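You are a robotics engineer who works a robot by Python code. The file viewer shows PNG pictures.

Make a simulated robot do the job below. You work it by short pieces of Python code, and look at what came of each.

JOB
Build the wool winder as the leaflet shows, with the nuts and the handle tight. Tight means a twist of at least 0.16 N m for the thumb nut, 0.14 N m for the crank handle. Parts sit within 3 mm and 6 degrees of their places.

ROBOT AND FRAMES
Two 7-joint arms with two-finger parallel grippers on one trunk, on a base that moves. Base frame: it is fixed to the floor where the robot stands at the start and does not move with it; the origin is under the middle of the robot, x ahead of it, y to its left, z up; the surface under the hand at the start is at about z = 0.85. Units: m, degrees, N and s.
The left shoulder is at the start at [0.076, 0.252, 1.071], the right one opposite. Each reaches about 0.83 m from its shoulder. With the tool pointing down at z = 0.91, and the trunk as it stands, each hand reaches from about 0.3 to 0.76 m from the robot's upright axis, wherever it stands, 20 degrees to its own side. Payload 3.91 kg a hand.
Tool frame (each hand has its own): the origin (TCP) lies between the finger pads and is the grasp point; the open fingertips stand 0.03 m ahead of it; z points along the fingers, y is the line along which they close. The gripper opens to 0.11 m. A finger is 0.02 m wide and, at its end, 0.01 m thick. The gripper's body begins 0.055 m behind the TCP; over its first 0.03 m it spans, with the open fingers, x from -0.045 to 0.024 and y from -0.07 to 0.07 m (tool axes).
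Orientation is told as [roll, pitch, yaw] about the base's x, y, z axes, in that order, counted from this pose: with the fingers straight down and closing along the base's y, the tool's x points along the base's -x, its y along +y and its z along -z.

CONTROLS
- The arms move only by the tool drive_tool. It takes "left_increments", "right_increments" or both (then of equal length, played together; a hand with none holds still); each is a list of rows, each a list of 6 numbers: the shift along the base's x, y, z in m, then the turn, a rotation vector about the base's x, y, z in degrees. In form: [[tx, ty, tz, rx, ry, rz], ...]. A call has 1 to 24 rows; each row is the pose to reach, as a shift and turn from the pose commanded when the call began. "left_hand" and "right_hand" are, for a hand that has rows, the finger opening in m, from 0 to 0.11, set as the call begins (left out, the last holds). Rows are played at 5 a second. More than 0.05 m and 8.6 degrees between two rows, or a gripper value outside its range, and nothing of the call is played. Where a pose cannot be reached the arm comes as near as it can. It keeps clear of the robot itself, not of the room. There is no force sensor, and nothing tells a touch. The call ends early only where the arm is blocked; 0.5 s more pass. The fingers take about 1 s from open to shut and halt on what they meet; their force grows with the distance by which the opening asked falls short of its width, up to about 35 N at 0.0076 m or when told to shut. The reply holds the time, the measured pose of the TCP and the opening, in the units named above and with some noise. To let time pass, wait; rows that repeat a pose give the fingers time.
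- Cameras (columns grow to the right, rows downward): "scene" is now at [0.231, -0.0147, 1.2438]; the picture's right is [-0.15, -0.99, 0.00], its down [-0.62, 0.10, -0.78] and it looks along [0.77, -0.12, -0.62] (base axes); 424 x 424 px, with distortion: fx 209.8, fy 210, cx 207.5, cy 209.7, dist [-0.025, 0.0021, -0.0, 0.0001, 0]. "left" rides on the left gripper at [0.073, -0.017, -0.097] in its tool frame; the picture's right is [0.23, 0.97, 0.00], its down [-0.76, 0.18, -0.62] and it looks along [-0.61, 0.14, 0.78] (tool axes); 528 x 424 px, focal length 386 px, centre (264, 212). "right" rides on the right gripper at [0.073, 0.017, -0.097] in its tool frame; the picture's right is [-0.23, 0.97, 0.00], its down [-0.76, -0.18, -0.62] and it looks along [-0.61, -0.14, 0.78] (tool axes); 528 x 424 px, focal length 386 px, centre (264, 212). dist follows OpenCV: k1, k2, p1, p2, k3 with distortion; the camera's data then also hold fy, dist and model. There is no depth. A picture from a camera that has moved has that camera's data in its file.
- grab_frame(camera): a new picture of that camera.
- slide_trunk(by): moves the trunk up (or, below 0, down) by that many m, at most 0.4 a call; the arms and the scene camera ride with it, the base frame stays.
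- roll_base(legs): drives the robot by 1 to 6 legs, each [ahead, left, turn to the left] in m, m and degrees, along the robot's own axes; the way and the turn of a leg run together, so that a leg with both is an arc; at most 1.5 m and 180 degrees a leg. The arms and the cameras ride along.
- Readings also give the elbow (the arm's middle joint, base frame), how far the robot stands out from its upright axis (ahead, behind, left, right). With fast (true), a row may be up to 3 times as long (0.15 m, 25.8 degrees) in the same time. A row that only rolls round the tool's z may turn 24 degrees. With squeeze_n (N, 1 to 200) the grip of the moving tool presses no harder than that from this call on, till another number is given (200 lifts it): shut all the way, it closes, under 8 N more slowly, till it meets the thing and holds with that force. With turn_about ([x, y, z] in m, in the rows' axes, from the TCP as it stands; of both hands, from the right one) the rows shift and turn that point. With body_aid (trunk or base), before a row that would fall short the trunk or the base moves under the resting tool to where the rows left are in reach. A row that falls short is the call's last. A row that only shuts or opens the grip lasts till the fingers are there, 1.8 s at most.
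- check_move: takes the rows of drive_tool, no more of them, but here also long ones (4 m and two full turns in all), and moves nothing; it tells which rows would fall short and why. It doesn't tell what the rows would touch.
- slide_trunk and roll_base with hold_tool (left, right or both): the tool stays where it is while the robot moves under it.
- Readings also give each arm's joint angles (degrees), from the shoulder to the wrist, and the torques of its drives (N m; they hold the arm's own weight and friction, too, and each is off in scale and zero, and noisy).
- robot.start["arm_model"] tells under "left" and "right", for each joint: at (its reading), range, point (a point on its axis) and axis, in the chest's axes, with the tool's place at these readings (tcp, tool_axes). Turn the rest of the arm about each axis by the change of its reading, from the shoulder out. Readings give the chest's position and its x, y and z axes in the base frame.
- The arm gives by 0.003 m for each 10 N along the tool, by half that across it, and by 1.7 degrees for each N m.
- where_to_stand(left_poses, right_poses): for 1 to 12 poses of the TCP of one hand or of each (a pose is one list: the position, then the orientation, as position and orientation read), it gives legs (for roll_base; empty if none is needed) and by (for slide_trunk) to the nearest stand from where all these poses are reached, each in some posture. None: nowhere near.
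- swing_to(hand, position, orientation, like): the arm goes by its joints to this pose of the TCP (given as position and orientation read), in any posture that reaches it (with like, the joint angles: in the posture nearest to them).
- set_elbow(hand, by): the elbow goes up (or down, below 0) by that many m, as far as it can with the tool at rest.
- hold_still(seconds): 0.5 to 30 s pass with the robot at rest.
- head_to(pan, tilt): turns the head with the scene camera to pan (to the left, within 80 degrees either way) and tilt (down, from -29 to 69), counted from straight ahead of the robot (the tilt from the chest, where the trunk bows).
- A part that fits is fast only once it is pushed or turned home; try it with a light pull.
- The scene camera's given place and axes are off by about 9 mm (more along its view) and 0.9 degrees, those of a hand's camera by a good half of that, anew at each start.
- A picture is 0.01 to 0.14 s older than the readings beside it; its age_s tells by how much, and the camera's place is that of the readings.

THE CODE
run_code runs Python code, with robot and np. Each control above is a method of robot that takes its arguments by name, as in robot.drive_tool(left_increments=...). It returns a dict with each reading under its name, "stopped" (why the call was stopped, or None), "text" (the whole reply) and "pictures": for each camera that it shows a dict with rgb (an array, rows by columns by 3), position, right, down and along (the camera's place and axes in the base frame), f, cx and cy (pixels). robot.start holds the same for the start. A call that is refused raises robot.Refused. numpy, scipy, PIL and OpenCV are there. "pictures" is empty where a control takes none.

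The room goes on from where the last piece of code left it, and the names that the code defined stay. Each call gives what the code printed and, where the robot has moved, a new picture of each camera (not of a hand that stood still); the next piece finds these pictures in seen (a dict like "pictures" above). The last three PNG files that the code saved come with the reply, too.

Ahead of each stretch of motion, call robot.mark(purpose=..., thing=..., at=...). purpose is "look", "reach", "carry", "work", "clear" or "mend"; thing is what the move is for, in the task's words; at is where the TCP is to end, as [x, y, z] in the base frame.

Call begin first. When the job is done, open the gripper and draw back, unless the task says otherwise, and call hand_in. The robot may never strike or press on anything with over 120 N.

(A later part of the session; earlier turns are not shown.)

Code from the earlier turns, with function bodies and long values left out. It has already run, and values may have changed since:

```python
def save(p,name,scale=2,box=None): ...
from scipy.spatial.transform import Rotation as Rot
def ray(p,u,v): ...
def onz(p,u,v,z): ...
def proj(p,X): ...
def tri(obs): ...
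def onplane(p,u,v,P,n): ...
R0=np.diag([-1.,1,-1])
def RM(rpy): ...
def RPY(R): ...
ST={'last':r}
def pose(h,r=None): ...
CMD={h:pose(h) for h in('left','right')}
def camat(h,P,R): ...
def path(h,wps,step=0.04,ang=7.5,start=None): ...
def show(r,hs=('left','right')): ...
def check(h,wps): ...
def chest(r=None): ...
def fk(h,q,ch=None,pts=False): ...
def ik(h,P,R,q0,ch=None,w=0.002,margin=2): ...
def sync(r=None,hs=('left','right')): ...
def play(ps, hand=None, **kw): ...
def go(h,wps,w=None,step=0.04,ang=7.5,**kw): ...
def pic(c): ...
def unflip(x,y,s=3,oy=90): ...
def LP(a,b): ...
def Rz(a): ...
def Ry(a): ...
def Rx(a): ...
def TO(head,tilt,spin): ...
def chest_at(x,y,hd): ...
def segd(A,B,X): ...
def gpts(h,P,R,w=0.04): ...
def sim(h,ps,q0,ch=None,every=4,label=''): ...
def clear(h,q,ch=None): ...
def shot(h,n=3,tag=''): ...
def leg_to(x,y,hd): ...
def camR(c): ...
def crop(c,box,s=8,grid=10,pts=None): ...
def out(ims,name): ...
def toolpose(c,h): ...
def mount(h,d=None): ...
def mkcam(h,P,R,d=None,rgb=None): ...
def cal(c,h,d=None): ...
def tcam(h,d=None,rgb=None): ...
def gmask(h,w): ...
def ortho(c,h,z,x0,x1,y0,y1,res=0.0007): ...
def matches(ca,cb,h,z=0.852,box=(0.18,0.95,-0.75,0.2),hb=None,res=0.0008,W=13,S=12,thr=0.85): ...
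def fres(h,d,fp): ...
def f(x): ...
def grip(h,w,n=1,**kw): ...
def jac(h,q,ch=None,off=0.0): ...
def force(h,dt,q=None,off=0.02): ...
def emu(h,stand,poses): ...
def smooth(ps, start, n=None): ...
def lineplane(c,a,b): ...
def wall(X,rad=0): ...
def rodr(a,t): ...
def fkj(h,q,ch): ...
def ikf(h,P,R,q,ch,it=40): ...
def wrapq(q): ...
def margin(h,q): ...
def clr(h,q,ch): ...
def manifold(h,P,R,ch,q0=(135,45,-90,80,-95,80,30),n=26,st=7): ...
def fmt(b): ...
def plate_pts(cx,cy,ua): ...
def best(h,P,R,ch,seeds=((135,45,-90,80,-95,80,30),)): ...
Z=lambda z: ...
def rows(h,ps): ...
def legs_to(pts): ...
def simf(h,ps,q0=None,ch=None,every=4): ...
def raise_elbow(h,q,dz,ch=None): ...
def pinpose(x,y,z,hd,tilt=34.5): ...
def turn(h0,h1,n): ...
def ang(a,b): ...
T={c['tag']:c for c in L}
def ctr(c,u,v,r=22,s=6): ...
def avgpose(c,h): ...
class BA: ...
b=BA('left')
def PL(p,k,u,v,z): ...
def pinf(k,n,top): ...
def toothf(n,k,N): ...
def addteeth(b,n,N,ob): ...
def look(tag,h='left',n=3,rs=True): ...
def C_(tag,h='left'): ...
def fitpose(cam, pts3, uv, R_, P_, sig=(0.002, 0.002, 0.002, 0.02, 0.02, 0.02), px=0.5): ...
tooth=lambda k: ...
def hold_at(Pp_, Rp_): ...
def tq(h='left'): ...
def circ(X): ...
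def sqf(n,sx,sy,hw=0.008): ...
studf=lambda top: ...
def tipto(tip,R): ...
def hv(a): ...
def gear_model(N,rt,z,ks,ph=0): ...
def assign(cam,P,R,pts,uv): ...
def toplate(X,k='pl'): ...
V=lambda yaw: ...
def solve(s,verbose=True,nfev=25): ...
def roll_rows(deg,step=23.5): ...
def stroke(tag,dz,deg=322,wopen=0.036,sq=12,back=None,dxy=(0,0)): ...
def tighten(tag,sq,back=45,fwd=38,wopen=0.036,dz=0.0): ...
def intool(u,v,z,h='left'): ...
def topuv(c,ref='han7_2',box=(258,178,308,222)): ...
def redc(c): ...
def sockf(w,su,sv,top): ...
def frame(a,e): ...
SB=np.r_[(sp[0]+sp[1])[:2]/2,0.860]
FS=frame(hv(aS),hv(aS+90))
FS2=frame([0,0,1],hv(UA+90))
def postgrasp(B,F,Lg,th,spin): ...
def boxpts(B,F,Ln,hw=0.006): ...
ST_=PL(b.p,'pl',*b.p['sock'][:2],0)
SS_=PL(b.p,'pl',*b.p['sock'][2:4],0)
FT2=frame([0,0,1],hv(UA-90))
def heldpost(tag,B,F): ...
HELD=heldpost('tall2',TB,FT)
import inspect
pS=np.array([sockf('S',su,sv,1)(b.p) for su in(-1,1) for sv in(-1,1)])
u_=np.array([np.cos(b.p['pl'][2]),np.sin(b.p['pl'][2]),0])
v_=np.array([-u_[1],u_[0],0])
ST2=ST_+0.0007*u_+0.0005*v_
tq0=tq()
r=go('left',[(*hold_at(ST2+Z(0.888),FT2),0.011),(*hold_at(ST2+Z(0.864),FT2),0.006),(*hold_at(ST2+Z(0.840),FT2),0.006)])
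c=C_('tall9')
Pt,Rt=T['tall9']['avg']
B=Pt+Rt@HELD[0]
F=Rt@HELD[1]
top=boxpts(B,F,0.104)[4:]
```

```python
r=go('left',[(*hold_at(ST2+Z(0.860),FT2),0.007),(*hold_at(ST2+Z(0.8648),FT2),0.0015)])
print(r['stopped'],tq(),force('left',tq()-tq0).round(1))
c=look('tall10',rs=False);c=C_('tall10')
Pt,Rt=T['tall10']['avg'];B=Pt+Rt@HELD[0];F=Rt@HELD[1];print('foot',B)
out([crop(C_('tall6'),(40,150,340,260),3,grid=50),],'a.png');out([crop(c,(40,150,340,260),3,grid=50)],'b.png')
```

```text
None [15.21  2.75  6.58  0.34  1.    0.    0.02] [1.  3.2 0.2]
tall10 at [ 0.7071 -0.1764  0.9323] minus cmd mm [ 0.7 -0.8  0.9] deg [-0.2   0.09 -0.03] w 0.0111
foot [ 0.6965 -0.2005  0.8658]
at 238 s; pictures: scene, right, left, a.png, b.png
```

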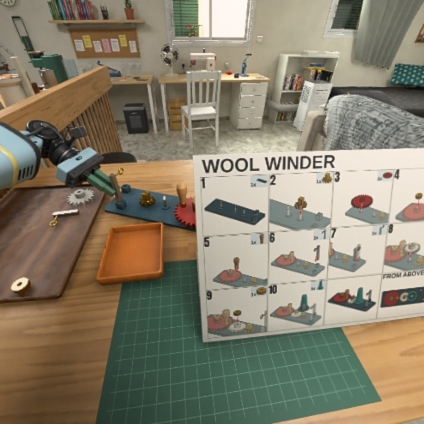

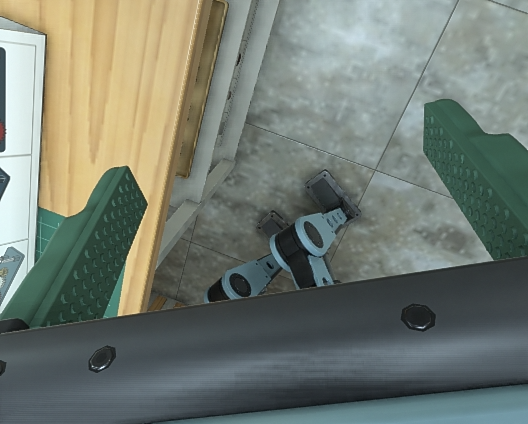

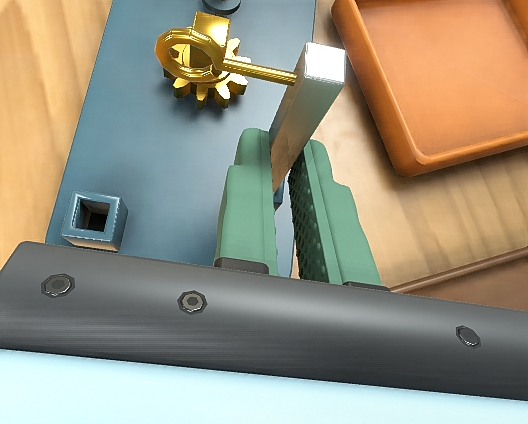

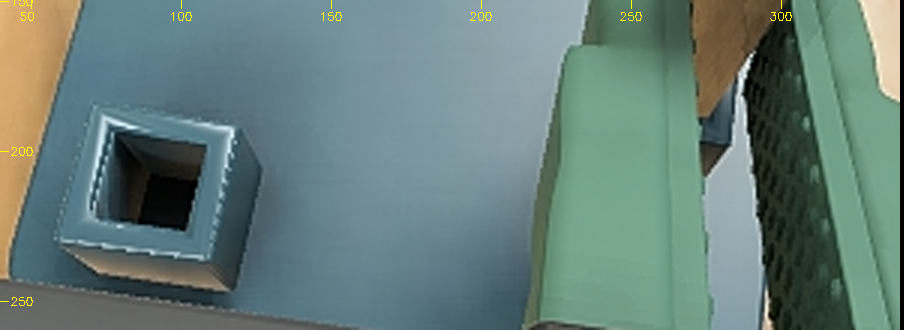

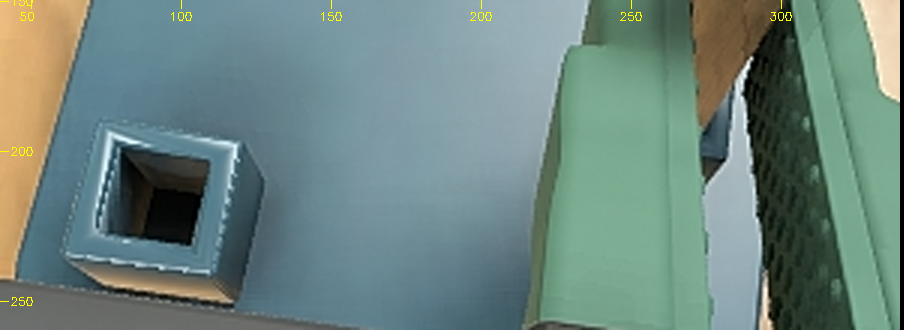

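```python
c=C_('tall6');Pt,Rt=T['tall6']['avg']
def hit(c,u,v,p0,n):
    o,d=ray(c,u,v);return o+d*((p0-o)@n)/(d@n)
# finger outline on plane x_tool=+0.0096
for uv in [(246,129),(240,137),(235,163),(227,168),(222,210),(217,240),(216,258),(268,264),(270,135),(272,200),(318,142),(327,150),(334,180),(350,188),(365,235),(383,285),(343,283)]:
    X=hit(c,*uv,Pt+Rt[:,0]*0.0096,Rt[:,0]);print(uv,(Rt.T@(X-Pt)*1000).round(1))
def uvz(X):
    d=np.atleast_2d(X)-np.r_[b.p['pl'][:2],0];return np.squeeze(np.stack([d@u_,d@v_,d[:,2]],1))
for z in(0.955,0.958):
  for uv in [(155,53),(224,62),(187,31),(192,83),(296,80),(226,67)]: print(z,uv,uvz(onz(c,*uv,z)).round(4))
print(SB,FS,FS2)
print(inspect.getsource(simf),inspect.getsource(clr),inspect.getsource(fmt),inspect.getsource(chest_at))
```

```text
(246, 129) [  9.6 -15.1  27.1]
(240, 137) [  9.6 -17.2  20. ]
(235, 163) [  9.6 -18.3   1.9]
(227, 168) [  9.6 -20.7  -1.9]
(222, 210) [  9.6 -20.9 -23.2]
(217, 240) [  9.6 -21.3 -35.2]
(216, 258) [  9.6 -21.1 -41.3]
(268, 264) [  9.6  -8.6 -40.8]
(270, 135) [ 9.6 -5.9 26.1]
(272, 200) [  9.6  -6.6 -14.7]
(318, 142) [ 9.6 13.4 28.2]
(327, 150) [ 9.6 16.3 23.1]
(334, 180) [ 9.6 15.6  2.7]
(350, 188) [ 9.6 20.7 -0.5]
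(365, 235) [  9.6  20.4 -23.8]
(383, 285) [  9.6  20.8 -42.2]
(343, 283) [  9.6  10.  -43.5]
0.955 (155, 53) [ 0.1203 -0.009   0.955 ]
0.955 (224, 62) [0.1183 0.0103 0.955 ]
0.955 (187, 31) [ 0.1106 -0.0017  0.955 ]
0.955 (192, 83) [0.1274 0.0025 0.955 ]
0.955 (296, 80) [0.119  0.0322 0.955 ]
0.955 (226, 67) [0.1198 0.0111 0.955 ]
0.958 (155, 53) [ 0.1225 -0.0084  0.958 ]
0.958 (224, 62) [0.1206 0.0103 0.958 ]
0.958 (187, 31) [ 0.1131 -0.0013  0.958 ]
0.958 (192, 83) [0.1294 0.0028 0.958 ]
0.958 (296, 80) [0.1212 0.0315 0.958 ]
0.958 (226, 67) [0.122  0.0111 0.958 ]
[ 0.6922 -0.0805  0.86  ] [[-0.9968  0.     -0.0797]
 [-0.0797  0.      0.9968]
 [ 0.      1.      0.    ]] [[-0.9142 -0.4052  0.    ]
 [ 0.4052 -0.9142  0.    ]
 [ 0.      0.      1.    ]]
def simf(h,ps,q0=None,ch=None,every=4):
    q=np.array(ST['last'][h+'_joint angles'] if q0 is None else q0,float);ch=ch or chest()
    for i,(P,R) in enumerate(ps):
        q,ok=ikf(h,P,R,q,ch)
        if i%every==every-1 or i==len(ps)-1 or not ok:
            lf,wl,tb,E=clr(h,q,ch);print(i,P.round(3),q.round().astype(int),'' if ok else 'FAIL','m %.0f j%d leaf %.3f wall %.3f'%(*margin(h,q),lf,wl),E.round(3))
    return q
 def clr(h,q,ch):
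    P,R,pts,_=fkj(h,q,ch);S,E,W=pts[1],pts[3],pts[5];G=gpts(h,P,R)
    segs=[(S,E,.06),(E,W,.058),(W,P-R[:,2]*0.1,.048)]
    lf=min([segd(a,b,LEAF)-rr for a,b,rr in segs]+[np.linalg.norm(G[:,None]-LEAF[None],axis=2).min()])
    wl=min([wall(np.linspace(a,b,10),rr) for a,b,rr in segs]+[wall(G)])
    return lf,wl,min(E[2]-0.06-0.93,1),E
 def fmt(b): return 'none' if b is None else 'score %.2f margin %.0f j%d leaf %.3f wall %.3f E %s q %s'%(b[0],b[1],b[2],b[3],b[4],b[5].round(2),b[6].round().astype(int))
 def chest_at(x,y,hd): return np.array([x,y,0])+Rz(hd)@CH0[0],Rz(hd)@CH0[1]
at 238 s; pictures: none, as the robot has not moved
```

```python
def PW(u,v,z): return np.r_[b.p['pl'][:2],0]+u*u_+v*v_+Z(z)
def boxd(X,lo,hi): # distance of points to box (neg inside)
    d=np.maximum(np.array(lo)-X,X-np.array(hi));return np.where((d>0).any(1),np.linalg.norm(np.maximum(d,0),axis=1),d.max(1))
def gboxes(w):
    o=w/2
    return {'tip+':([-.01,o,0],[.01,o+.0105,.03]),'tip-':([-.01,-o-.0105,0],[.01,-o,.03]),
     'fin+':([-.011,o,-.055],[.011,o+.0155,0]),'fin-':([-.011,-o-.0155,-.055],[.011,-o,0]),
     'body':([-.045,-.07,-.085],[.024,.07,-.055]),'back':([-.047,-.07,-.15],[.045,.07,-.085]),'wrist':([-.05,-.05,-.26],[.05,.05,-.15]),'cam':([.05,-.045,-.13],[.1,.01,-.075])}
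def cyl(c,r,z0,z1,n=24,m=6): return np.array([[c[0]+r*np.cos(a),c[1]+r*np.sin(a),z] for a in np.linspace(0,2*np.pi,n,endpoint=False) for z in np.linspace(z0,z1,m)])
OB={}
OB['tall']=np.array([PW(0.1207+su*.006,0.0364+sv*.006,z) for su in(-1,0,1) for sv in(-1,0,1) for z in np.linspace(0.885,0.9675,30)])
OB['eye']=np.r_[cyl(PW(0.1207,0.001,0),0.010,0.954,0.959,24,2),np.array([PW(0.1207+s*.002,v,0.957+t*.002) for v in np.linspace(0.01,0.03,8) for s in(-1,1) for t in(-1,1)])]
OB['pinion']=np.r_[cyl(PW(0.056,0,0),0.0115,0.88,0.9035),cyl(PW(0.056,0,0),0.024,0.868,0.879)]
OB['pinB']=cyl(PW(0,0,0),0.005,0.868,0.908)
HC=PW(-0.0961,0,0)+0.0433*np.array([np.cos(np.radians(62.5)),np.sin(np.radians(62.5)),0])
OB['crank']=cyl(HC,0.0135,0.88,0.947,24,14)
OB['nutA']=cyl(PW(-0.0961,0,0),0.0145,0.88,0.908)
def gclear(P,R,w,obs=None):
    o={}
    for k,X in (obs or OB).items():
        Xt=(X-P)@R;d={g:boxd(Xt,*bx).min() for g,bx in gboxes(w).items()};g=min(d,key=d.get);o[k]=(g,round(d[g]*1000,1))
    return o
def lowest(P,R,w):
    return {g:round(min((P+R@np.array([bx[i][0],bx[j][1],bx[k][2]]))[2] for i in(0,1) for j in(0,1) for k in(0,1)),3) for g,bx in gboxes(w).items() if g in('tip+','body','back','wrist','cam')}
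for th in(30,35,40,45,50):
  for Lg in(0.033,0.038):
    (Pg,Rg),H=postgrasp(SB,FS,Lg,th,0)
    print('th',th,'Lg',Lg,'pick lowest',lowest(Pg,Rg,0.03))
    for z,w in((0.892,0.012),(0.878,0.012),(0.8635,0.012),(0.8635,0.022)):
        R=FS2@H[1].T;P=SS_+Z(z)-R@H[0];print('    ',z,w,gclear(P,R,w), lowest(P,R,w)['tip+'])
```

```text
)), 'nutA': ('wrist', np.float64(72.6))} 0.888
th 35 Lg 0.038 pick lowest {'tip+': np.float64(0.856), 'body': np.float64(0.917), 'back': np.float64(0.93), 'wrist': np.float64(0.98), 'cam': np.float64(0.89)}
     0.892 0.012 {'tall': ('body', np.float64(35.8)), 'eye': ('fin-', np.float64(5.2)), 'pinion': ('body', np.float64(38.4)), 'pinB': ('back', np.float64(54.3)), 'crank': ('wrist', np.float64(46.8)), 'nutA': ('wrist', np.float64(100.1))} 0.922
     0.878 0.012 {'tall': ('body', np.float64(27.7)), 'eye': ('fin-', np.float64(6.2)), 'pinion': ('body', np.float64(24.4)), 'pinB': ('back', np.float64(41.9)), 'crank': ('wrist', np.float64(33.5)), 'nutA': ('wrist', np.float64(88.6))} 0.908
     0.8635 0.012 {'tall': ('body', np.float64(22.2)), 'eye': ('fin-', np.float64(14.5)), 'pinion': ('body', np.float64(10.0)), 'pinB': ('back', np.float64(30.0)), 'crank': ('wrist', np.float64(20.6)), 'nutA': ('wrist', np.float64(76.7))} 0.893
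     0.8635 0.022 {'tall': ('body', np.float64(22.2)), 'eye': ('fin-', np.float64(12.2)), 'pinion': ('body', np.float64(10.0)), 'pinB': ('back', np.float64(30.0)), 'crank': ('wrist', np.float64(20.6)), 'nutA': ('wrist', np.float64(76.7))} 0.893
th 40 Lg 0.033 pick lowest {'tip+': np.float64(0.856), 'body': np.float64(0.912), 'back': np.float64(0.921), 'wrist': np.float64(0.968), 'cam': np.float64(0.878)}
     0.892 0.012 {'tall': ('body', np.float64(32.3)), 'eye': ('fin-', np.float64(5.2)), 'pinion': ('body', np.float64(41.7)), 'pinB': ('body', np.float64(59.9)), 'crank': ('back', np.float64(56.5)), 'nutA': ('wrist', np.float64(111.6))} 0.917
     0.878 0.012 {'tall': ('body', np.float64(23.3)), 'eye': ('fin-', np.float64(6.2)), 'pinion': ('body', np.float64(27.7)), 'pinB': ('back', np.float64(47.7)), 'crank': ('wrist', np.float64(44.9)), 'nutA': ('wrist', np.float64(100.0))} 0.903
     0.8635 0.012 {'tall': ('body', np.float64(16.7)), 'eye': ('fin-', np.float64(13.8)), 'pinion': ('body', np.float64(13.2)), 'pinB': ('back', np.float64(36.0)), 'crank': ('wrist', np.float64(32.0)), 'nutA': ('wrist', np.float64(88.7))} 0.889
     0.8635 0.022 {'tall': ('body', np.float64(16.7)), 'eye': ('fin-', np.float64(11.3)), 'pinion': ('body', np.float64(13.2)), 'pinB': ('back', np.float64(36.0)), 'crank': ('wrist', np.float64(32.0)), 'nutA': ('wrist', np.float64(88.7))} 0.889
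th 40 Lg 0.038 pick lowest {'tip+': np.float64(0.856), 'body': np.float64(0.912), 'back': np.float64(0.921), 'wrist': np.float64(0.968), 'cam': np.float64(0.878)}
     0.892 0.012 {'tall': ('body', np.float64(35.5)), 'eye': ('fin-', np.float64(5.2)), 'pinion': ('body', np.float64(46.7)), 'pinB': ('body', np.float64(63.7)), 'crank': ('back', np.float64(60.4)), 'nutA': ('wrist', np.float64(115.8))} 0.922
     0.878 0.012 {'tall': ('body', np.float64(26.5)), 'eye': ('fin-', np.float64(5.2)), 'pinion': ('body', np.float64(32.7)), 'pinB': ('back', np.float64(52.1)), 'crank': ('wrist', np.float64(49.5)), 'nutA': ('wrist', np.float64(104.1))} 0.908
     0.8635 0.012 {'tall': ('body', np.float64(18.0)), 'eye': ('fin-', np.float64(10.7)), 'pinion': ('body', np.float64(18.2)), 'pinB': ('back', np.float64(39.9)), 'crank': ('wrist', np.float64(36.3)), 'nutA': ('wrist', np.float64(92.6))} 0.894
     0.8635 0.022 {'tall': ('body', np.float64(18.0)), 'eye': ('fin-', np.float64(7.8)), 'pinion': ('body', np.float64(18.2)), 'pinB': ('back', np.float64(39.9)), 'crank': ('wrist', np.float64(36.3)), 'nutA': ('wrist', np.float64(92.6))} 0.894
th 45 Lg 0.033 pick lowest {'tip+': np.float64(0.856), 'body': np.float64(0.906), 'back': np.float64(0.912), 'wrist': np.float64(0.955), 'cam': np.float64(0.866)}
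     0.892 0.012 {'tall': ('body', np.float64(32.0)), 'eye': ('fin-', np.float64(5.2)), 'pinion': ('body', np.float64(49.8)), 'pinB': ('body', np.float64(67.6)), 'crank': ('back', np.float64(69.4)), 'nutA': ('back', np.float64(126.9))} 0.918
     0.878 0.012 {'tall': ('body', np.float64(22.1)), 'eye': ('fin-', np.float64(5.2)), 'pinion': ('body', np.float64(35.8)), 'pinB': ('body', np.float64(57.7)), 'crank': ('back', np.float64(59.5)), 'nutA': ('wrist', np.float64(115.8))} 0.904
     0.8635 0.012 {'tall': ('body', np.float64(12.3)), 'eye': ('fin-', np.float64(9.8)), 'pinion': ('body', np.float64(21.3)), 'pinB': ('back', np.float64(45.9)), 'crank': ('wrist', np.float64(47.9)), 'nutA': ('wrist', np.float64(104.2))} 0.889
     0.8635 0.022 {'tall': ('body', np.float64(12.3)), 'eye': ('fin-', np.float64(6.7)), 'pinion': ('body', np.float64(21.3)), 'pinB': ('back', np.float64(45.9)), 'crank': ('wrist', np.float64(47.9)), 'nutA': ('wrist', np.float64(104.2))} 0.889
th 45 Lg 0.038 pick lowest {'tip+': np.float64(0.856), 'body': np.float64(0.906), 'back': np.float64(0.912), 'wrist': np.float64(0.955), 'cam': np.float64(0.866)}
     0.892 0.012 {'tall': ('body', np.float64(35.5)), 'eye': ('fin-', np.float64(5.2)), 'pinion': ('body', np.float64(54.8)), 'pinB': ('body', np.float64(71.1)), 'crank': ('back', np.float64(73.0)), 'nutA': ('back', np.float64(130.4))} 0.923
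     0.878 0.012 {'tall': ('body', np.float64(25.6)), 'eye': ('fin-', np.float64(5.2)), 'pinion': ('body', np.float64(40.8)), 'pinB': ('body', np.float64(61.2)), 'crank': ('back', np.float64(63.1)), 'nutA': ('wrist', np.float64(119.9))} 0.909
     0.8635 0.012 {'tall': ('body', np.float64(15.4)), 'eye': ('fin-', np.float64(7.6)), 'pinion': ('body', np.float64(26.3)), 'pinB': ('back', np.float64(49.9)), 'crank': ('wrist', np.float64(52.3)), 'nutA': ('wrist', np.float64(108.1))} 0.894
     0.8635 0.022 {'tall': ('body', np.float64(15.4)), 'eye': ('fin-', np.float64(3.8)), 'pinion': ('body', np.float64(26.3)), 'pinB': ('back', np.float64(49.9)), 'crank': ('wrist', np.float64(52.3)), 'nutA': ('wrist', np.float64(108.1))} 0.894
th 50 Lg 0.033 pick lowest {'tip+': np.float64(0.856), 'body': np.float64(0.9), 'back': np.float64(0.903), 'wrist': np.float64(0.941), 'cam': np.float64(0.854)}
     0.892 0.012 {'tall': ('body', np.float64(31.9)), 'eye': ('fin-', np.float64(5.2)), 'pinion': ('body', np.float64(57.7)), 'pinB': ('body', np.float64(74.8)), 'crank': ('back', np.float64(81.4)), 'nutA': ('back', np.float64(138.8))} 0.919
     0.878 0.012 {'tall': ('body', np.float64(21.2)), 'eye': ('fin-', np.float64(5.2)), 'pinion': ('body', np.float64(43.7)), 'pinB': ('body', np.float64(65.4)), 'crank': ('back', np.float64(72.4)), 'nutA': ('back', np.float64(129.8))} 0.905
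     0.8635 0.012 {'tall': ('body', np.float64(10.1)), 'eye': ('fin-', np.float64(6.7)), 'pinion': ('body', np.float64(29.2)), 'pinB': ('body', np.float64(56.1)), 'crank': ('back', np.float64(63.1)), 'nutA': ('wrist', np.float64(120.0))} 0.89
     0.8635 0.022 {'tall': ('body', np.float64(10.1)), 'eye': ('fin-', np.float64(2.6)), 'pinion': ('body', np.float64(29.2)), 'pinB': ('body', np.float64(56.1)), 'crank': ('back', np.float64(63.1)), 'nutA': ('wrist', np.float64(120.0))} 0.89
th 50 Lg 0.038 pick lowest {'tip+': np.float64(0.856), 'body': np.float64(0.9), 'back': np.float64(0.903), 'wrist': np.float64(0.941), 'cam': np.float64(0.854)}
     0.892 0.012 {'tall': ('body', np.float64(35.8)), 'eye': ('fin-', np.float64(5.2)), 'pinion': ('body', np.float64(62.7)), 'pinB': ('body', np.float64(78.4)), 'crank': ('back', np.float64(84.6)), 'nutA': ('back', np.float64(142.0))} 0.924
     0.878 0.012 {'tall': ('body', np.float64(25.0)), 'eye': ('fin-', np.float64(5.2)), 'pinion': ('body', np.float64(48.7)), 'pinB': ('body', np.float64(68.6)), 'crank': ('back', np.float64(75.6)), 'nutA': ('back', np.float64(133.0))} 0.91
     0.8635 0.012 {'tall': ('body', np.float64(13.9)), 'eye': ('fin-', np.float64(5.6)), 'pinion': ('body', np.float64(34.2)), 'pinB': ('body', np.float64(59.3)), 'crank': ('back', np.float64(66.3)), 'nutA': ('back', np.float64(123.7))} 0.895
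     0.8635 0.022 {'tall': ('body', np.float64(13.9)), 'eye': ('fin-', np.float64(0.8)), 'pinion': ('body', np.float64(34.2)), 'pinB': ('body', np.float64(59.3)), 'crank': ('back', np.float64(66.3)), 'nutA': ('back', np.float64(123.7))} 0.895
at 238 s; pictures: none, as the robot has not moved
```

```python
(Pg,Rg),H=postgrasp(SB,FS,0.035,38,0)
Rp=FS2@H[1].T;Pp=SS_+Z(0.8635)-Rp@H[0]
print(Pg,Rg[:,2],Pp,Rp[:,2])
print(ST['last']['robot x, y, heading'],ST['last']['left_joint angles'],ST['last']['left_elbow'])
for st in [(-0.0245,-0.2974,-28.8),(-0.04,-0.37,-30),(-0.047,-0.428,-32)]:
    ch=chest_at(*st);print(st)
    print('  pick ',fmt(best('left',Pg,Rg,ch)))
    print('  pre  ',fmt(best('left',Pg+Z(0.09),Rg,ch)))
    print('  place',fmt(best('left',Pp,Rp,ch)))
P0,R0_=hold_at(ST2+Z(0.8625),FT2)
ps=path('left',[(P0-0.05*R0_[:,2],R0_),(Pg+Z(0.09),Rg)],start=(P0,R0_))
q=simf('left',ps,every=1)
for P,R in ps: print({k:v for k,v in gclear(P,R,0.026).items() if k in('tall','eye')})
```

```text
[ 0.6879 -0.0272  0.8856] [ 0.0491 -0.6137 -0.788 ] [ 0.7633 -0.2256  0.917 ] [ 0.3193  0.7204 -0.6157]
[-0.0245, -0.2972, -28.8] [115.8, 56.7, -88.5, 44.2, -35.5, 94.3, -98.0] [0.4669, 0.022, 1.0609]
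(-0.0245, -0.2974, -28.8)
  pick  score 0.06 margin 21 j6 leaf 0.316 wall 0.009 E [0.38 0.12 0.96] q [ 56  67   1  71 -83  94 111]
  pre   score 0.40 margin 10 j6 leaf 0.316 wall 0.020 E [0.4  0.1  0.99] q [ 71  67  -1  70 -86 105 118]
  place score 1.61 margin 16 j6 leaf 0.112 wall 0.238 E [ 0.49 -0.15  1.11] q [ 132   26 -124   54 -110   99  120]
(-0.04, -0.37, -30)
  pick  score 0.75 margin 21 j6 leaf 0.270 wall 0.038 E [0.37 0.05 1.01] q [ 64  75 -14  53 -74  94  96]
  pre   score 1.02 margin 11 j6 leaf 0.271 wall 0.051 E [0.39 0.05 1.04] q [ 85  77 -23  53 -76 104 103]
  place score 1.86 margin 19 j6 leaf 0.104 wall 0.293 E [ 0.48 -0.16  1.12] q [ 134   38 -124   62 -115   96  118]
(-0.047, -0.428, -32)
  pick  score 0.75 margin 13 j6 leaf 0.222 wall 0.038 E [ 0.4  -0.03  1.03] q [ 80  75 -24  31 -79 102  82]
  pre   score 1.02 margin 11 j6 leaf 0.229 wall 0.051 E [ 0.4  -0.03  1.09] q [131  79 -85  30 -63 104  85]
  place score 1.95 margin 20 j6 leaf 0.098 wall 0.304 E [ 0.47 -0.18  1.11] q [ 137   50 -125   68 -119   95  116]
0 [ 0.715 -0.157  0.943] [ 117   55  -89   37  -36   99 -100]  m 16 j6 leaf 0.303 wall 0.114 [0.47  0.011 1.068]
1 [ 0.723 -0.138  0.958] [ 119   52  -89   27  -37  106 -103]  m 9 j6 leaf 0.294 wall 0.123 [ 0.478 -0.008  1.074]
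2 [ 0.721 -0.133  0.959] [ 120   51  -89   26  -39  107 -111]  m 8 j6 leaf 0.294 wall 0.122 [ 0.478 -0.009  1.076]
3 [ 0.72  -0.128  0.959] [ 120   52  -89   26  -41  108 -118]  m 7 j6 leaf 0.295 wall 0.121 [ 0.477 -0.007  1.079]
4 [ 0.718 -0.123  0.96 ] [ 121   52  -89   28  -43  108 -125]  m 7 j6 leaf 0.298 wall 0.120 [ 0.476 -0.004  1.081]
5 [ 0.717 -0.118  0.961] [ 121   53  -89   29  -44  108 -131]  m 7 j6 leaf 0.300 wall 0.120 [0.474 0.002 1.083]
6 [ 0.715 -0.113  0.962] [ 122   55  -89   32  -46  107 -138]  m 8 j6 leaf 0.304 wall 0.117 [0.472 0.009 1.085]
7 [ 0.713 -0.108  0.963] [ 122   56  -89   34  -48  106 -144]  m 9 j6 leaf 0.307 wall 0.110 [0.469 0.016 1.087]
8 [ 0.712 -0.103  0.964] [ 123   58  -89   37  -49  106 -150]  m 9 j6 leaf 0.310 wall 0.102 [0.465 0.025 1.089]
9 [ 0.71  -0.098  0.964] [ 123   59  -88   40  -51  104 -157]  m 11 j6 leaf 0.313 wall 0.094 [0.461 0.033 1.09 ]
10 [ 0.709 -0.093  0.965] [ 124   61  -88   43  -52  103 -163]  m 9 j7 leaf 0.316 wall 0.085 [0.456 0.042 1.091]
11 [ 0.707 -0.088  0.966] [ 124   63  -88   46  -54  102 -169]  m 3 j7 leaf 0.318 wall 0.076 [0.452 0.051 1.091]
12 [ 0.705 -0.083  0.967] [ 124   64  -87   49  -55  101 -175]  m -3 j7 leaf 0.320 wall 0.068 [0.446 0.06  1.092]
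13 [ 0.704 -0.078  0.968] [ 124   66  -86   51  -56   99 -181]  m -7 j7 leaf 0.321 wall 0.059 [0.441 0.069 1.092]
14 [ 0.702 -0.073  0.968] [ 124   68  -86   54  -57   98 -187]  m -1 j7 leaf 0.322 wall 0.051 [0.435 0.078 1.092]
15 [ 0.701 -0.068  0.969] [ 124   70  -85   57  -58   96 -193]  m 5 j7 leaf 0.322 wall 0.042 [0.429 0.086 1.091]
16 [ 0.699 -0.063  0.97 ] [ 124   72  -85   59  -59   95 -200]  m 12 j7 leaf 0.322 wall 0.034 [0.423 0.094 1.09 ]
17 [ 0.698 -0.057  0.971] [ 123   73  -84   61  -60   93 -206]  m 18 j7 leaf 0.322 wall 0.026 [0.416 0.102 1.09 ]
18 [ 0.696 -0.052  0.972] [ 123   75  -83   63  -60   92 -213]  m 23 j6 leaf 0.322 wall 0.019 [0.41  0.11  1.089]
19 [ 0.694 -0.047  0.972] [ 122   77  -83   65  -60   90 -220]  m 25 j6 leaf 0.322 wall 0.011 [0.403 0.117 1.088]
20 [ 0.693 -0.042  0.973] [ 122   78  -82   67  -60   89 -227]  m 26 j6 leaf 0.322 wall 0.005 [0.396 0.124 1.087]
21 [ 0.691 -0.037  0.974] [ 121   80  -81   68  -59   87 -234]  m 28 j6 leaf 0.322 wall -0.002 [0.39  0.131 1.086]
22 [ 0.69  -0.032  0.975] [ 121   82  -81   69  -58   86 -242]  m 29 j6 leaf 0.322 wall -0.007 [0.383 0.137 1.086]
23 [ 0.688 -0.027  0.976] [ 120   83  -81   70  -57   84 -249]  m 31 j6 leaf 0.322 wall -0.013 [0.377 0.142 1.085]
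{'tall': ('tip-', np.float64(12.6)), 'eye': ('tip-', np.float64(21.8))}
{'tall': ('tip-', np.float64(31.8)), 'eye': ('tip-', np.float64(29.5))}
{'tall': ('tip-', np.float64(34.1)), 'eye': ('tip-', np.float64(33.1))}
{'tall': ('tip-', np.float64(36.1)), 'eye': ('tip-', np.float64(37.7))}
{'tall': ('tip-', np.float64(38.2)), 'eye': ('tip-', np.float64(42.1))}
{'tall': ('tip-', np.float64(40.9)), 'eye': ('tip-', np.float64(45.3))}
{'tall': ('tip-', np.float64(43.8)), 'eye': ('tip-', np.float64(49.5))}
{'tall': ('tip-', np.float64(47.5)), 'eye': ('tip-', np.float64(54.4))}
{'tall': ('tip-', np.float64(52.1)), 'eye': ('tip-', np.float64(60.0))}
{'tall': ('tip-', np.float64(57.4)), 'eye': ('tip-', np.float64(66.0))}
{'tall': ('tip-', np.float64(63.3)), 'eye': ('tip-', np.float64(71.1))}
{'tall': ('tip-', np.float64(68.2)), 'eye': ('tip-', np.float64(75.4))}
{'tall': ('tip-', np.float64(72.3)), 'eye': ('tip-', np.float64(80.1))}
{'tall': ('tip-', np.float64(76.8)), 'eye': ('tip-', np.float64(85.1))}
{'tall': ('tip-', np.float64(81.8)), 'eye': ('tip-', np.float64(90.6))}
{'tall': ('tip-', np.float64(87.2)), 'eye': ('tip-', np.float64(96.3))}
{'tall': ('tip-', np.float64(92.9)), 'eye': ('tip-', np.float64(102.4))}
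{'tall': ('tip-', np.float64(98.9)), 'eye': ('tip-', np.float64(108.7))}
{'tall': ('tip-', np.float64(105.3)), 'eye': ('tip-', np.float64(115.3))}
{'tall': ('tip-', np.float64(111.8)), 'eye': ('tip-', np.float64(122.0))}
{'tall': ('tip-', np.float64(118.5)), 'eye': ('tip-', np.float64(128.8))}
{'tall': ('tip-', np.float64(125.3)), 'eye': ('tip-', np.float64(135.7))}
{'tall': ('tip-', np.float64(132.2)), 'eye': ('tip-', np.float64(142.4))}
{'tall': ('tip-', np.float64(138.4)), 'eye': ('tip+', np.float64(148.3))}
at 238 s; pictures: none, as the robot has not moved
```

```python
PB=PW(0,0,0);PC=PW(0.0561,0,0)
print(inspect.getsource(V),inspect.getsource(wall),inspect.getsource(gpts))
tests={'gear160':(np.array([0.752,-0.066,0.899]),V(160)),'gear190':(np.array([0.752,-0.066,0.899]),V(190)),
 'gearB':(PB+Z(0.905),V(156)),'gearB_hi':(PB+Z(0.96),V(156)),'nut2':(np.array([0.4682,-0.0406,0.8885]),V(160)),'nutB':(PB+Z(0.93),V(160)),
 'cone':(np.array([0.543,0.106,0.95]),V(270)),'cone_hi':(np.array([0.543,0.106,1.02]),V(270)),'coneC':(PC+Z(0.97),V(246)),'coneC_hi':(PC+Z(1.03),V(246))}
for st in [(-0.0245,-0.2974,-28.8),(-0.035,-0.35,-30),(-0.04,-0.38,-30),(-0.047,-0.428,-32)]:
    ch=chest_at(*st);print(st)
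    for k,(P,R) in tests.items(): print('  %-9s'%k,fmt(best('left',P,R,ch)))
```

```text
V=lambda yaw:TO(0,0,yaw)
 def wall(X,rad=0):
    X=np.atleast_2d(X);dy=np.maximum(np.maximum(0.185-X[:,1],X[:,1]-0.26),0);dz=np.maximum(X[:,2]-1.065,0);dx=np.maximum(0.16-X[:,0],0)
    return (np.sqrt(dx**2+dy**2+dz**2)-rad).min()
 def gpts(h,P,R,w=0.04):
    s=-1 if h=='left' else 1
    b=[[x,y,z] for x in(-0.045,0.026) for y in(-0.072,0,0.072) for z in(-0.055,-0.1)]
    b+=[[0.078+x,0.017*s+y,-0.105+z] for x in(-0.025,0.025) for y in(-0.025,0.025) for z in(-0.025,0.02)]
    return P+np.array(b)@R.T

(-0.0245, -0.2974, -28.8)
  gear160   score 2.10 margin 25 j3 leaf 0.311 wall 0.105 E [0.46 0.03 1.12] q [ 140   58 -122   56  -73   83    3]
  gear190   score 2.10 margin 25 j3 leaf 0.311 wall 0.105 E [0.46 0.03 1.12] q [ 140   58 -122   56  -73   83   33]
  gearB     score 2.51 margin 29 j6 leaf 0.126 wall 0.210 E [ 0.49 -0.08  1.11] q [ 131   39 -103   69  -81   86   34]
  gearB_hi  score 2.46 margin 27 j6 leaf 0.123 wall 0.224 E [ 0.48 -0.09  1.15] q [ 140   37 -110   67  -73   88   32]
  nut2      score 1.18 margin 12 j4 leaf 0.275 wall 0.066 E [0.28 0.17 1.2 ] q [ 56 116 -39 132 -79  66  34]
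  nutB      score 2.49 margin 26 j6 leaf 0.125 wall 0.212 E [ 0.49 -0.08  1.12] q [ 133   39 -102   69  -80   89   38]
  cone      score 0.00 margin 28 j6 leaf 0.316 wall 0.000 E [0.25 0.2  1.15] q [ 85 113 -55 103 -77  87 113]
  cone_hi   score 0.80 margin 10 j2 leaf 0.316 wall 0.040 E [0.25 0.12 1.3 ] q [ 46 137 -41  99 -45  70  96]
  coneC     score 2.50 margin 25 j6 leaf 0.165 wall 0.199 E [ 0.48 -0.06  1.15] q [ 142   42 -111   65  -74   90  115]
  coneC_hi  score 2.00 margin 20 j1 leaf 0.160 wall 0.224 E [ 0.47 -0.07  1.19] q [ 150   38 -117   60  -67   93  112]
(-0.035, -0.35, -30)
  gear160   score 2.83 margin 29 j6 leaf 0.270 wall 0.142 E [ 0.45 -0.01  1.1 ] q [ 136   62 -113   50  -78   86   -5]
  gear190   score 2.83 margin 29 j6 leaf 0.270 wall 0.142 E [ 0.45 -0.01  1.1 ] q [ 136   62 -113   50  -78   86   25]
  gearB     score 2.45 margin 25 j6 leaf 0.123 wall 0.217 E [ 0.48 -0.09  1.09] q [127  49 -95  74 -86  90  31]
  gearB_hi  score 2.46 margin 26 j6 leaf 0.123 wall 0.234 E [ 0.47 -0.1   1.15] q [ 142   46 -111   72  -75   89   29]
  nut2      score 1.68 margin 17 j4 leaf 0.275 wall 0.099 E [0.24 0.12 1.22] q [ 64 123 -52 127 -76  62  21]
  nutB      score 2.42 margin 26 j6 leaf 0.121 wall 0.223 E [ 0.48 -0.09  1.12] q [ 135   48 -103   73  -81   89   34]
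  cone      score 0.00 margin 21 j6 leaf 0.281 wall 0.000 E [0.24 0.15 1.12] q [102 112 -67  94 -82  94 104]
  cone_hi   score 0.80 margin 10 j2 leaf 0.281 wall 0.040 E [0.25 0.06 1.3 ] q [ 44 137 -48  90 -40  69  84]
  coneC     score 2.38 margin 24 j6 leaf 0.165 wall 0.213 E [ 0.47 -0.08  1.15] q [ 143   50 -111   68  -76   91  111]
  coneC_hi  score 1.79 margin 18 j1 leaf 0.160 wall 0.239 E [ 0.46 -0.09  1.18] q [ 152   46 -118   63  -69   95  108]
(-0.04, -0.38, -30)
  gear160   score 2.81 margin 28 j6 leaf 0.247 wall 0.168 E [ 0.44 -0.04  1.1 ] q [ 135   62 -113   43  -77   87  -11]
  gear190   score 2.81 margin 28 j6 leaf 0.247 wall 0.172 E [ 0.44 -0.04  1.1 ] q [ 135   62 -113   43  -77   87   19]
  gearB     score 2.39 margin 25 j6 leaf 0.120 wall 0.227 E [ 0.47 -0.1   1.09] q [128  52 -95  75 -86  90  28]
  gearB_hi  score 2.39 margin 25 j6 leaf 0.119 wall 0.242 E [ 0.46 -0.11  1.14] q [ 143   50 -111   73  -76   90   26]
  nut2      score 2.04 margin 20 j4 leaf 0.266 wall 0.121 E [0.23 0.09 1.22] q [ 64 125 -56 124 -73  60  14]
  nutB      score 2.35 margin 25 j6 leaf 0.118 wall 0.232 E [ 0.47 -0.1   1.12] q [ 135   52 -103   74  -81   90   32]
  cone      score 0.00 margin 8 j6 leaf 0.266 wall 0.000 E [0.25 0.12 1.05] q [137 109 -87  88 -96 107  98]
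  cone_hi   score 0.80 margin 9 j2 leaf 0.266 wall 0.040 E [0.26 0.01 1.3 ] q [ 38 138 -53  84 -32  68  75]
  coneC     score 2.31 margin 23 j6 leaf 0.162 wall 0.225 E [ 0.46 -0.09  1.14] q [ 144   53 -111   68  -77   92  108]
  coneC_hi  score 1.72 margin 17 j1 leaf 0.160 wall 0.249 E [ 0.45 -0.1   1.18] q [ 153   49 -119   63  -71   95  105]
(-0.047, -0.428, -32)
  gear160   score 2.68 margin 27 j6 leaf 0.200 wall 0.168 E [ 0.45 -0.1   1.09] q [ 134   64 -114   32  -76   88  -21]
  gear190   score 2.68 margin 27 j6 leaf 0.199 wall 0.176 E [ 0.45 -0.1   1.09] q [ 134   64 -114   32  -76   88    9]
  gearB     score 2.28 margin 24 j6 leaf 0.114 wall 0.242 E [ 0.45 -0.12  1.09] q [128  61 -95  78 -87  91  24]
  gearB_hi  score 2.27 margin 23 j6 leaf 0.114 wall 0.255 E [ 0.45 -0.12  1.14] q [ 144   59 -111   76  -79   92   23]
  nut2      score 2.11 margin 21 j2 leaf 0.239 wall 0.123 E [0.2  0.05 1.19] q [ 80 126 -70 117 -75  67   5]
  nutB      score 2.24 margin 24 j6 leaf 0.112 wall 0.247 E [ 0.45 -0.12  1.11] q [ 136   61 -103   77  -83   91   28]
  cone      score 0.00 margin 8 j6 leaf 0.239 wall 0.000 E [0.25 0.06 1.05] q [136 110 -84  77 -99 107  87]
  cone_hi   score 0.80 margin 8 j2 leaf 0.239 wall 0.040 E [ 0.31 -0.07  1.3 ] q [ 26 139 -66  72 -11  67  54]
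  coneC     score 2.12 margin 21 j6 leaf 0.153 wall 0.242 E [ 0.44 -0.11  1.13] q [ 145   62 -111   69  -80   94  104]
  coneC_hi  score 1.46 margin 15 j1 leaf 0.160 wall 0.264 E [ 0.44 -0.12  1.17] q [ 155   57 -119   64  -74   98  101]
at 238 s; pictures: none, as the robot has not moved
```

```python
def TOdec(R):
    a=R[:,2];tl=np.degrees(np.arccos(-a[2]));hd=np.degrees(np.arctan2(a[1],a[0]))%360
    M=(Rz(hd)@Ry(-tl)).T@R@R0.T;return hd,tl,np.degrees(np.arctan2(M[1,0],M[0,0]))
print(TOdec(R0_),TOdec(Rg),TOdec(Rp))
def topath(P0,a0,P1,a1,amax=8.2,smax=0.04,ease=None):
    a0=np.array(a0,float);a1=np.array(a1,float);ss=np.linspace(0,1,400)
    f=(lambda s:s) if ease is None else ease
    Ps=[np.array(P0)+(np.array(P1)-P0)*f(s) for s in ss];Rs=[TO(*(a0+(a1-a0)*s)) for s in ss]
    d=np.r_[0,np.cumsum([max(np.linalg.norm(Ps[i+1]-Ps[i])/smax,np.degrees(Rot.from_matrix(Rs[i+1]@Rs[i].T).magnitude())/amax) for i in range(399)])]
    n=int(np.ceil(d[-1]));o=[]
    for k in range(1,n+1):
        s=np.interp(d[-1]*k/n,d,ss);o.append((np.array(P0)+(np.array(P1)-P0)*f(s),TO(*(a0+(a1-a0)*s))))
    return o
a0=np.array(TOdec(R0_));a1=np.array(TOdec(Rg))
Pr=P0-0.048*R0_[:,2];Pm=np.array([0.695,-0.075,0.975])
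for s1 in (a1[2]+360*np.round((a0[2]+180-a1[2])/360),a1[2]+360*np.round((a0[2]-180-a1[2])/360)):
    ps=path('left',[(Pr,R0_)],start=(P0,R0_))+topath(Pr,a0,Pm,[a1[0],a1[1],s1])
    print('spin',a0[2],'->',s1,len(ps));q=simf('left',ps,every=3)
    print(min(min(v[1] for v in gclear(P,R,0.026).values()) for P,R in ps[1:]),min(min(lowest(P,R,0.026).values()) for P,R in ps))
    print(fmt(best('left',Pm,Rg,chest_at(-0.047,-0.428,-32))))
```

```text
(np.float64(246.0995553361211), np.float64(54.85972699482454), np.float64(-180.0)) (np.float64(274.57339827987164), np.float64(38.00000000000001), np.float64(2.1478817533703226e-14)) (np.float64(66.09529560335638), np.float64(51.99999999999999), np.float64(179.99999999999997))
spin -180.0 -> 2.1478817533703226e-14 27
2 [ 0.721 -0.137  0.957] [119  54 -90  32 -37 103 -94]  m 12 j6 leaf 0.302 wall 0.118 [0.472 0.007 1.076]
5 [ 0.718 -0.129  0.96 ] [122  60 -93  41 -37  97 -68]  m 18 j6 leaf 0.313 wall 0.090 [0.46  0.036 1.082]
8 [ 0.715 -0.121  0.962] [124  64 -96  48 -37  92 -42]  m 23 j6 leaf 0.319 wall 0.070 [0.448 0.057 1.089]
11 [ 0.711 -0.114  0.964] [128  67 -99  54 -38  87 -17]  m 28 j6 leaf 0.322 wall 0.055 [0.437 0.074 1.095]
14 [ 0.708 -0.106  0.966] [ 131   70 -102   59  -40   84    9]  m 31 j6 leaf 0.322 wall 0.042 [0.427 0.089 1.1  ]
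17 [ 0.705 -0.098  0.968] [ 135   73 -105   63  -42   81   35]  m 34 j6 leaf 0.322 wall 0.032 [0.417 0.101 1.104]
20 [ 0.702 -0.09   0.971] [ 138   75 -108   67  -45   79   61]  m 32 j1 leaf 0.322 wall 0.024 [0.407 0.112 1.106]
23 [ 0.698 -0.083  0.973] [ 142   77 -110   70  -48   77   87]  m 28 j1 leaf 0.322 wall 0.017 [0.398 0.121 1.108]
26 [ 0.695 -0.075  0.975] [ 145   79 -112   73  -52   76  113]  m 25 j1 leaf 0.322 wall 0.011 [0.39  0.129 1.108]
28.2 0.917
score 1.95 margin 20 j6 leaf 0.234 wall 0.097 E [ 0.38 -0.02  1.09] q [ 148   81 -112   44  -52   95   93]
spin -180.0 -> -360.0 22
2 [ 0.721 -0.137  0.958] [ 119   55  -88   33  -38  102 -109]  m 13 j6 leaf 0.303 wall 0.116 [0.471 0.009 1.075]
5 [ 0.717 -0.127  0.96 ] [ 119   61  -86   44  -41   96 -129]  m 19 j6 leaf 0.315 wall 0.083 [0.456 0.043 1.076]
8 [ 0.713 -0.117  0.963] [ 118   66  -83   51  -44   92 -150]  m 22 j7 leaf 0.320 wall 0.059 [0.443 0.066 1.076]
11 [ 0.709 -0.108  0.966] [ 117   70  -81   58  -48   88 -172]  m 0 j7 leaf 0.322 wall 0.040 [0.43  0.086 1.077]
14 [ 0.705 -0.098  0.969] [ 117   73  -79   63  -51   85 -193]  m 5 j7 leaf 0.322 wall 0.025 [0.418 0.101 1.078]
17 [ 0.701 -0.088  0.971] [ 116   76  -77   68  -55   83 -215]  m 27 j7 leaf 0.322 wall 0.012 [0.406 0.114 1.079]
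20 [ 0.696 -0.078  0.974] [ 116   78  -76   72  -59   81 -236]  m 34 j6 leaf 0.322 wall 0.002 [0.396 0.125 1.08 ]
21 [ 0.695 -0.075  0.975] [ 116   79  -75   73  -60   81 -243]  m 34 j6 leaf 0.322 wall -0.001 [0.393 0.128 1.081]
28.2 0.917
score 1.95 margin 20 j6 leaf 0.234 wall 0.097 E [ 0.38 -0.02  1.09] q [ 148   81 -112   44  -52   95   93]
at 238 s; pictures: none, as the robot has not moved
```

```python
robot.mark(purpose='carry',thing='tall post',at=[float(x) for x in P0])
r=go('left',[(*hold_at(ST2+Z(0.8615),FT2),0.002)])
print(force('left',tq()-tq0).round(1))
Pm=np.array([0.692,-0.06,0.975])
full=topath(Pr,a0,Pm,[a1[0],a1[1],0.0])
ps=[CMD['left']]*2+path('left',[(Pr,R0_,0.025)])+full[:12]
print(fmt(best('left',*ps[-1],chest_at(-0.047,-0.428,-32))))
robot.mark(purpose='clear',thing='tall post',at=[float(x) for x in Pr])
r=play({'left':ps[:4]},{'left':0.026})
c=look('tall_out',rs=False)
robot.mark(purpose='reach',thing='short post',at=[float(x) for x in Pg])
r=play({'left':ps[4:]})
show(r,('left',))
out([crop(C_('tall_out'),(0,0,528,424),2,grid=50,pts=proj(C_('tall_out'),boxpts(ST_+Z(0.8637),FT2,0.104)))],'a.png')
```

```text
[ 1.4  3.  -1.5]
none
tall_out at [ 0.7226 -0.1393  0.9571] minus cmd mm [0.3 0.5 0.4] deg [0.08 0.03 0.07] w 0.0261
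t 243.6 stopped None
left [0.7072, -0.1004, 0.967] [46.7, 2.1, 168.1] w 0.0261 q [131.5, 69.9, -102.5, 57.4, -39.0, 85.6, 0.6] tq [10.88, -2.95, 7.39, 0.08, 0.95, -0.26, -0.03] el [0.4286, 0.0865, 1.0956]
at 244 s; pictures: scene, left, a.png
```

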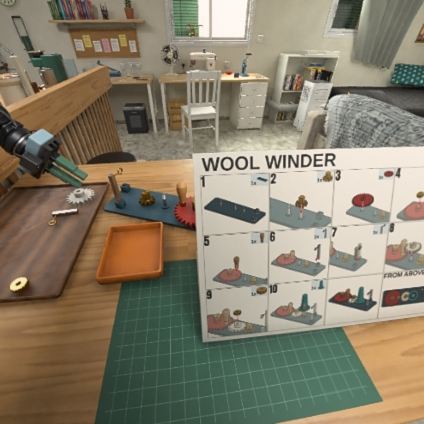

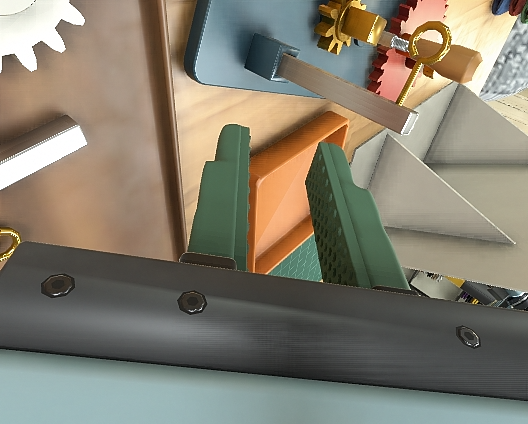

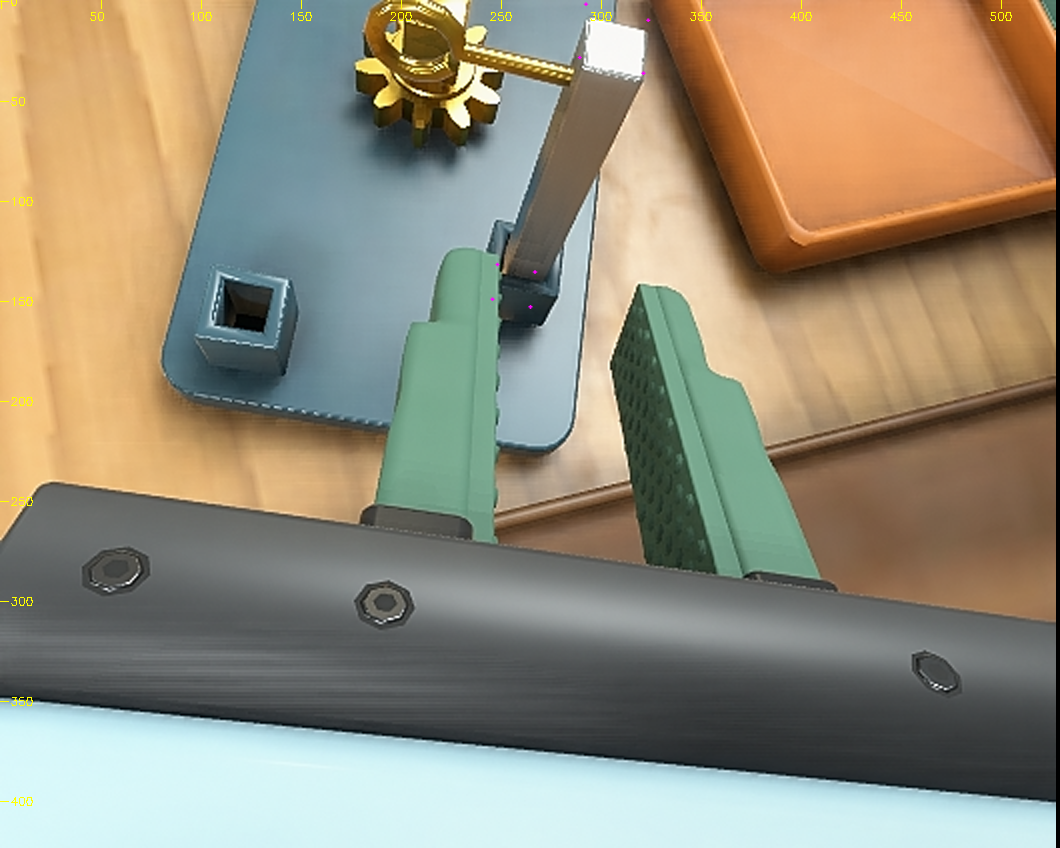

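```python
c=look('sh0')
q0=np.array(ST['last']['left_joint angles'])
for st in [(-0.033,-0.34,-29.5),(-0.04,-0.38,-30),(-0.043,-0.40,-31),(-0.045,-0.415,-31),(-0.047,-0.428,-32)]:
    ch=chest_at(*st);q,ok=ikf('left',*CMD['left'],q0,ch);print(st,ok,q.round(),margin('left',q));q0=q
    if ok:
        ps=topath(CMD['left'][0],TOdec(CMD['left'][1]),Pg+Z(0.055),[a1[0],a1[1],0.0])+path('left',[(Pg,Rg)],start=(Pg+Z(0.055),Rg))
        simf('left',ps,q0=q,ch=ch,every=6)
print(TOdec(CMD['left'][1]))
```

```text
sh0 at [ 0.7079 -0.1005  0.9669] minus cmd mm [0.3 0.7 1.3] deg [-0.01  0.05  0.27] w 0.0261
(-0.033, -0.34, -29.5) True [ 133.   71. -102.   48.  -39.   93.   -5.] (np.float64(21.86041134974755), 6)
5 [ 0.699 -0.067  0.955] [ 138   78 -107   56  -44   88   44]  m 27 j6 leaf 0.288 wall 0.056 [0.397 0.071 1.089]
11 [ 0.689 -0.033  0.943] [ 142   83 -110   61  -50   84   92]  m 28 j1 leaf 0.288 wall 0.033 [0.374 0.094 1.084]
14 [ 0.688 -0.027  0.886] [ 136   84 -114   62  -46   77   94]  m 33 j3 leaf 0.288 wall 0.030 [0.373 0.096 1.074]
(-0.04, -0.38, -30) True [ 131.   69. -102.   35.  -39.  101.  -12.] (np.float64(14.360515366033098), 6)
5 [ 0.699 -0.067  0.955] [ 137   76 -108   45  -43   94   36]  m 21 j6 leaf 0.264 wall 0.068 [0.4   0.021 1.09 ]
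11 [ 0.689 -0.033  0.943] [ 142   82 -111   51  -48   90   85]  m 25 j6 leaf 0.266 wall 0.045 [0.376 0.045 1.086]
14 [ 0.688 -0.027  0.886] [ 135   82 -115   51  -43   82   87]  m 32 j3 leaf 0.266 wall 0.038 [0.375 0.047 1.074]
(-0.043, -0.4, -31) True [ 131.   67. -103.   26.  -39.  106.  -17.] (np.float64(9.35933842407701), 6)
5 [ 0.699 -0.067  0.955] [ 136   76 -108   38  -43   98   32]  m 17 j6 leaf 0.248 wall 0.068 [ 0.406 -0.009  1.089]
11 [ 0.689 -0.033  0.943] [ 141   82 -111   44  -48   93   80]  m 22 j6 leaf 0.252 wall 0.045 [0.381 0.018 1.085]
14 [ 0.688 -0.027  0.886] [ 133   82 -115   45  -41   86   82]  m 29 j6 leaf 0.252 wall 0.038 [0.381 0.019 1.073]
(-0.045, -0.415, -31) False [ 131.   65. -109.   19.  -35.  108.  -21.] (np.float64(6.6565550645226494), 6)
(-0.047, -0.428, -32) False [ 137.   65. -134.   19.  -16.  108.  -26.] (np.float64(7.42775737038653), 6)
(np.float64(260.0861732500506), np.float64(46.72828065635136), np.float64(-92.9219009835254))
at 244 s; pictures: none, as the robot has not moved
```

```python
robot.mark(purpose='reach',thing='short post',at=[float(x) for x in Pg])
r=robot.roll_base(legs=legs_to([(-0.042,-0.392,-30.5)]),hold_tool='left');sync(r);show(r,('left',));print(r['robot x, y, heading'],r['stopped'])
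if not r['stopped']:
    Ppre=Pg-0.035*Rg[:,2]+Z(0.012)
    ps=topath(CMD['left'][0],TOdec(CMD['left'][1]),Ppre,[a1[0],a1[1],0.0],ease=lambda s:s)
    simf('left',ps,every=6)
    print(min(min(lowest(P,R,0.026).values()) for P,R in ps))
```

```text
t 246.3 stopped None
left [0.7069, -0.102, 0.9664] [46.7, 2.3, 168.0] w 0.0261 q [128.1, 66.9, -101.9, 29.1, -38.5, 102.9, -15.8] tq [10.53, -2.69, 4.44, 0.22, 0.86, -0.08, 0.02] el [0.4312, -0.0385, 1.0981]
[-0.0408, -0.3938, -29.8] None
5 [ 0.697 -0.057  0.947] [ 132   75 -107   38  -41   96   31]  m 19 j6 leaf 0.260 wall 0.058 [0.404 0.001 1.094]
11 [ 0.688 -0.013  0.928] [ 135   80 -112   41  -44   91   76]  m 24 j6 leaf 0.264 wall 0.022 [0.383 0.024 1.091]
12 [ 0.686 -0.006  0.925] [ 135   81 -112   41  -45   91   83]  m 24 j6 leaf 0.265 wall 0.017 [0.38  0.027 1.09 ]
0.895
at 246 s; pictures: scene, right
```

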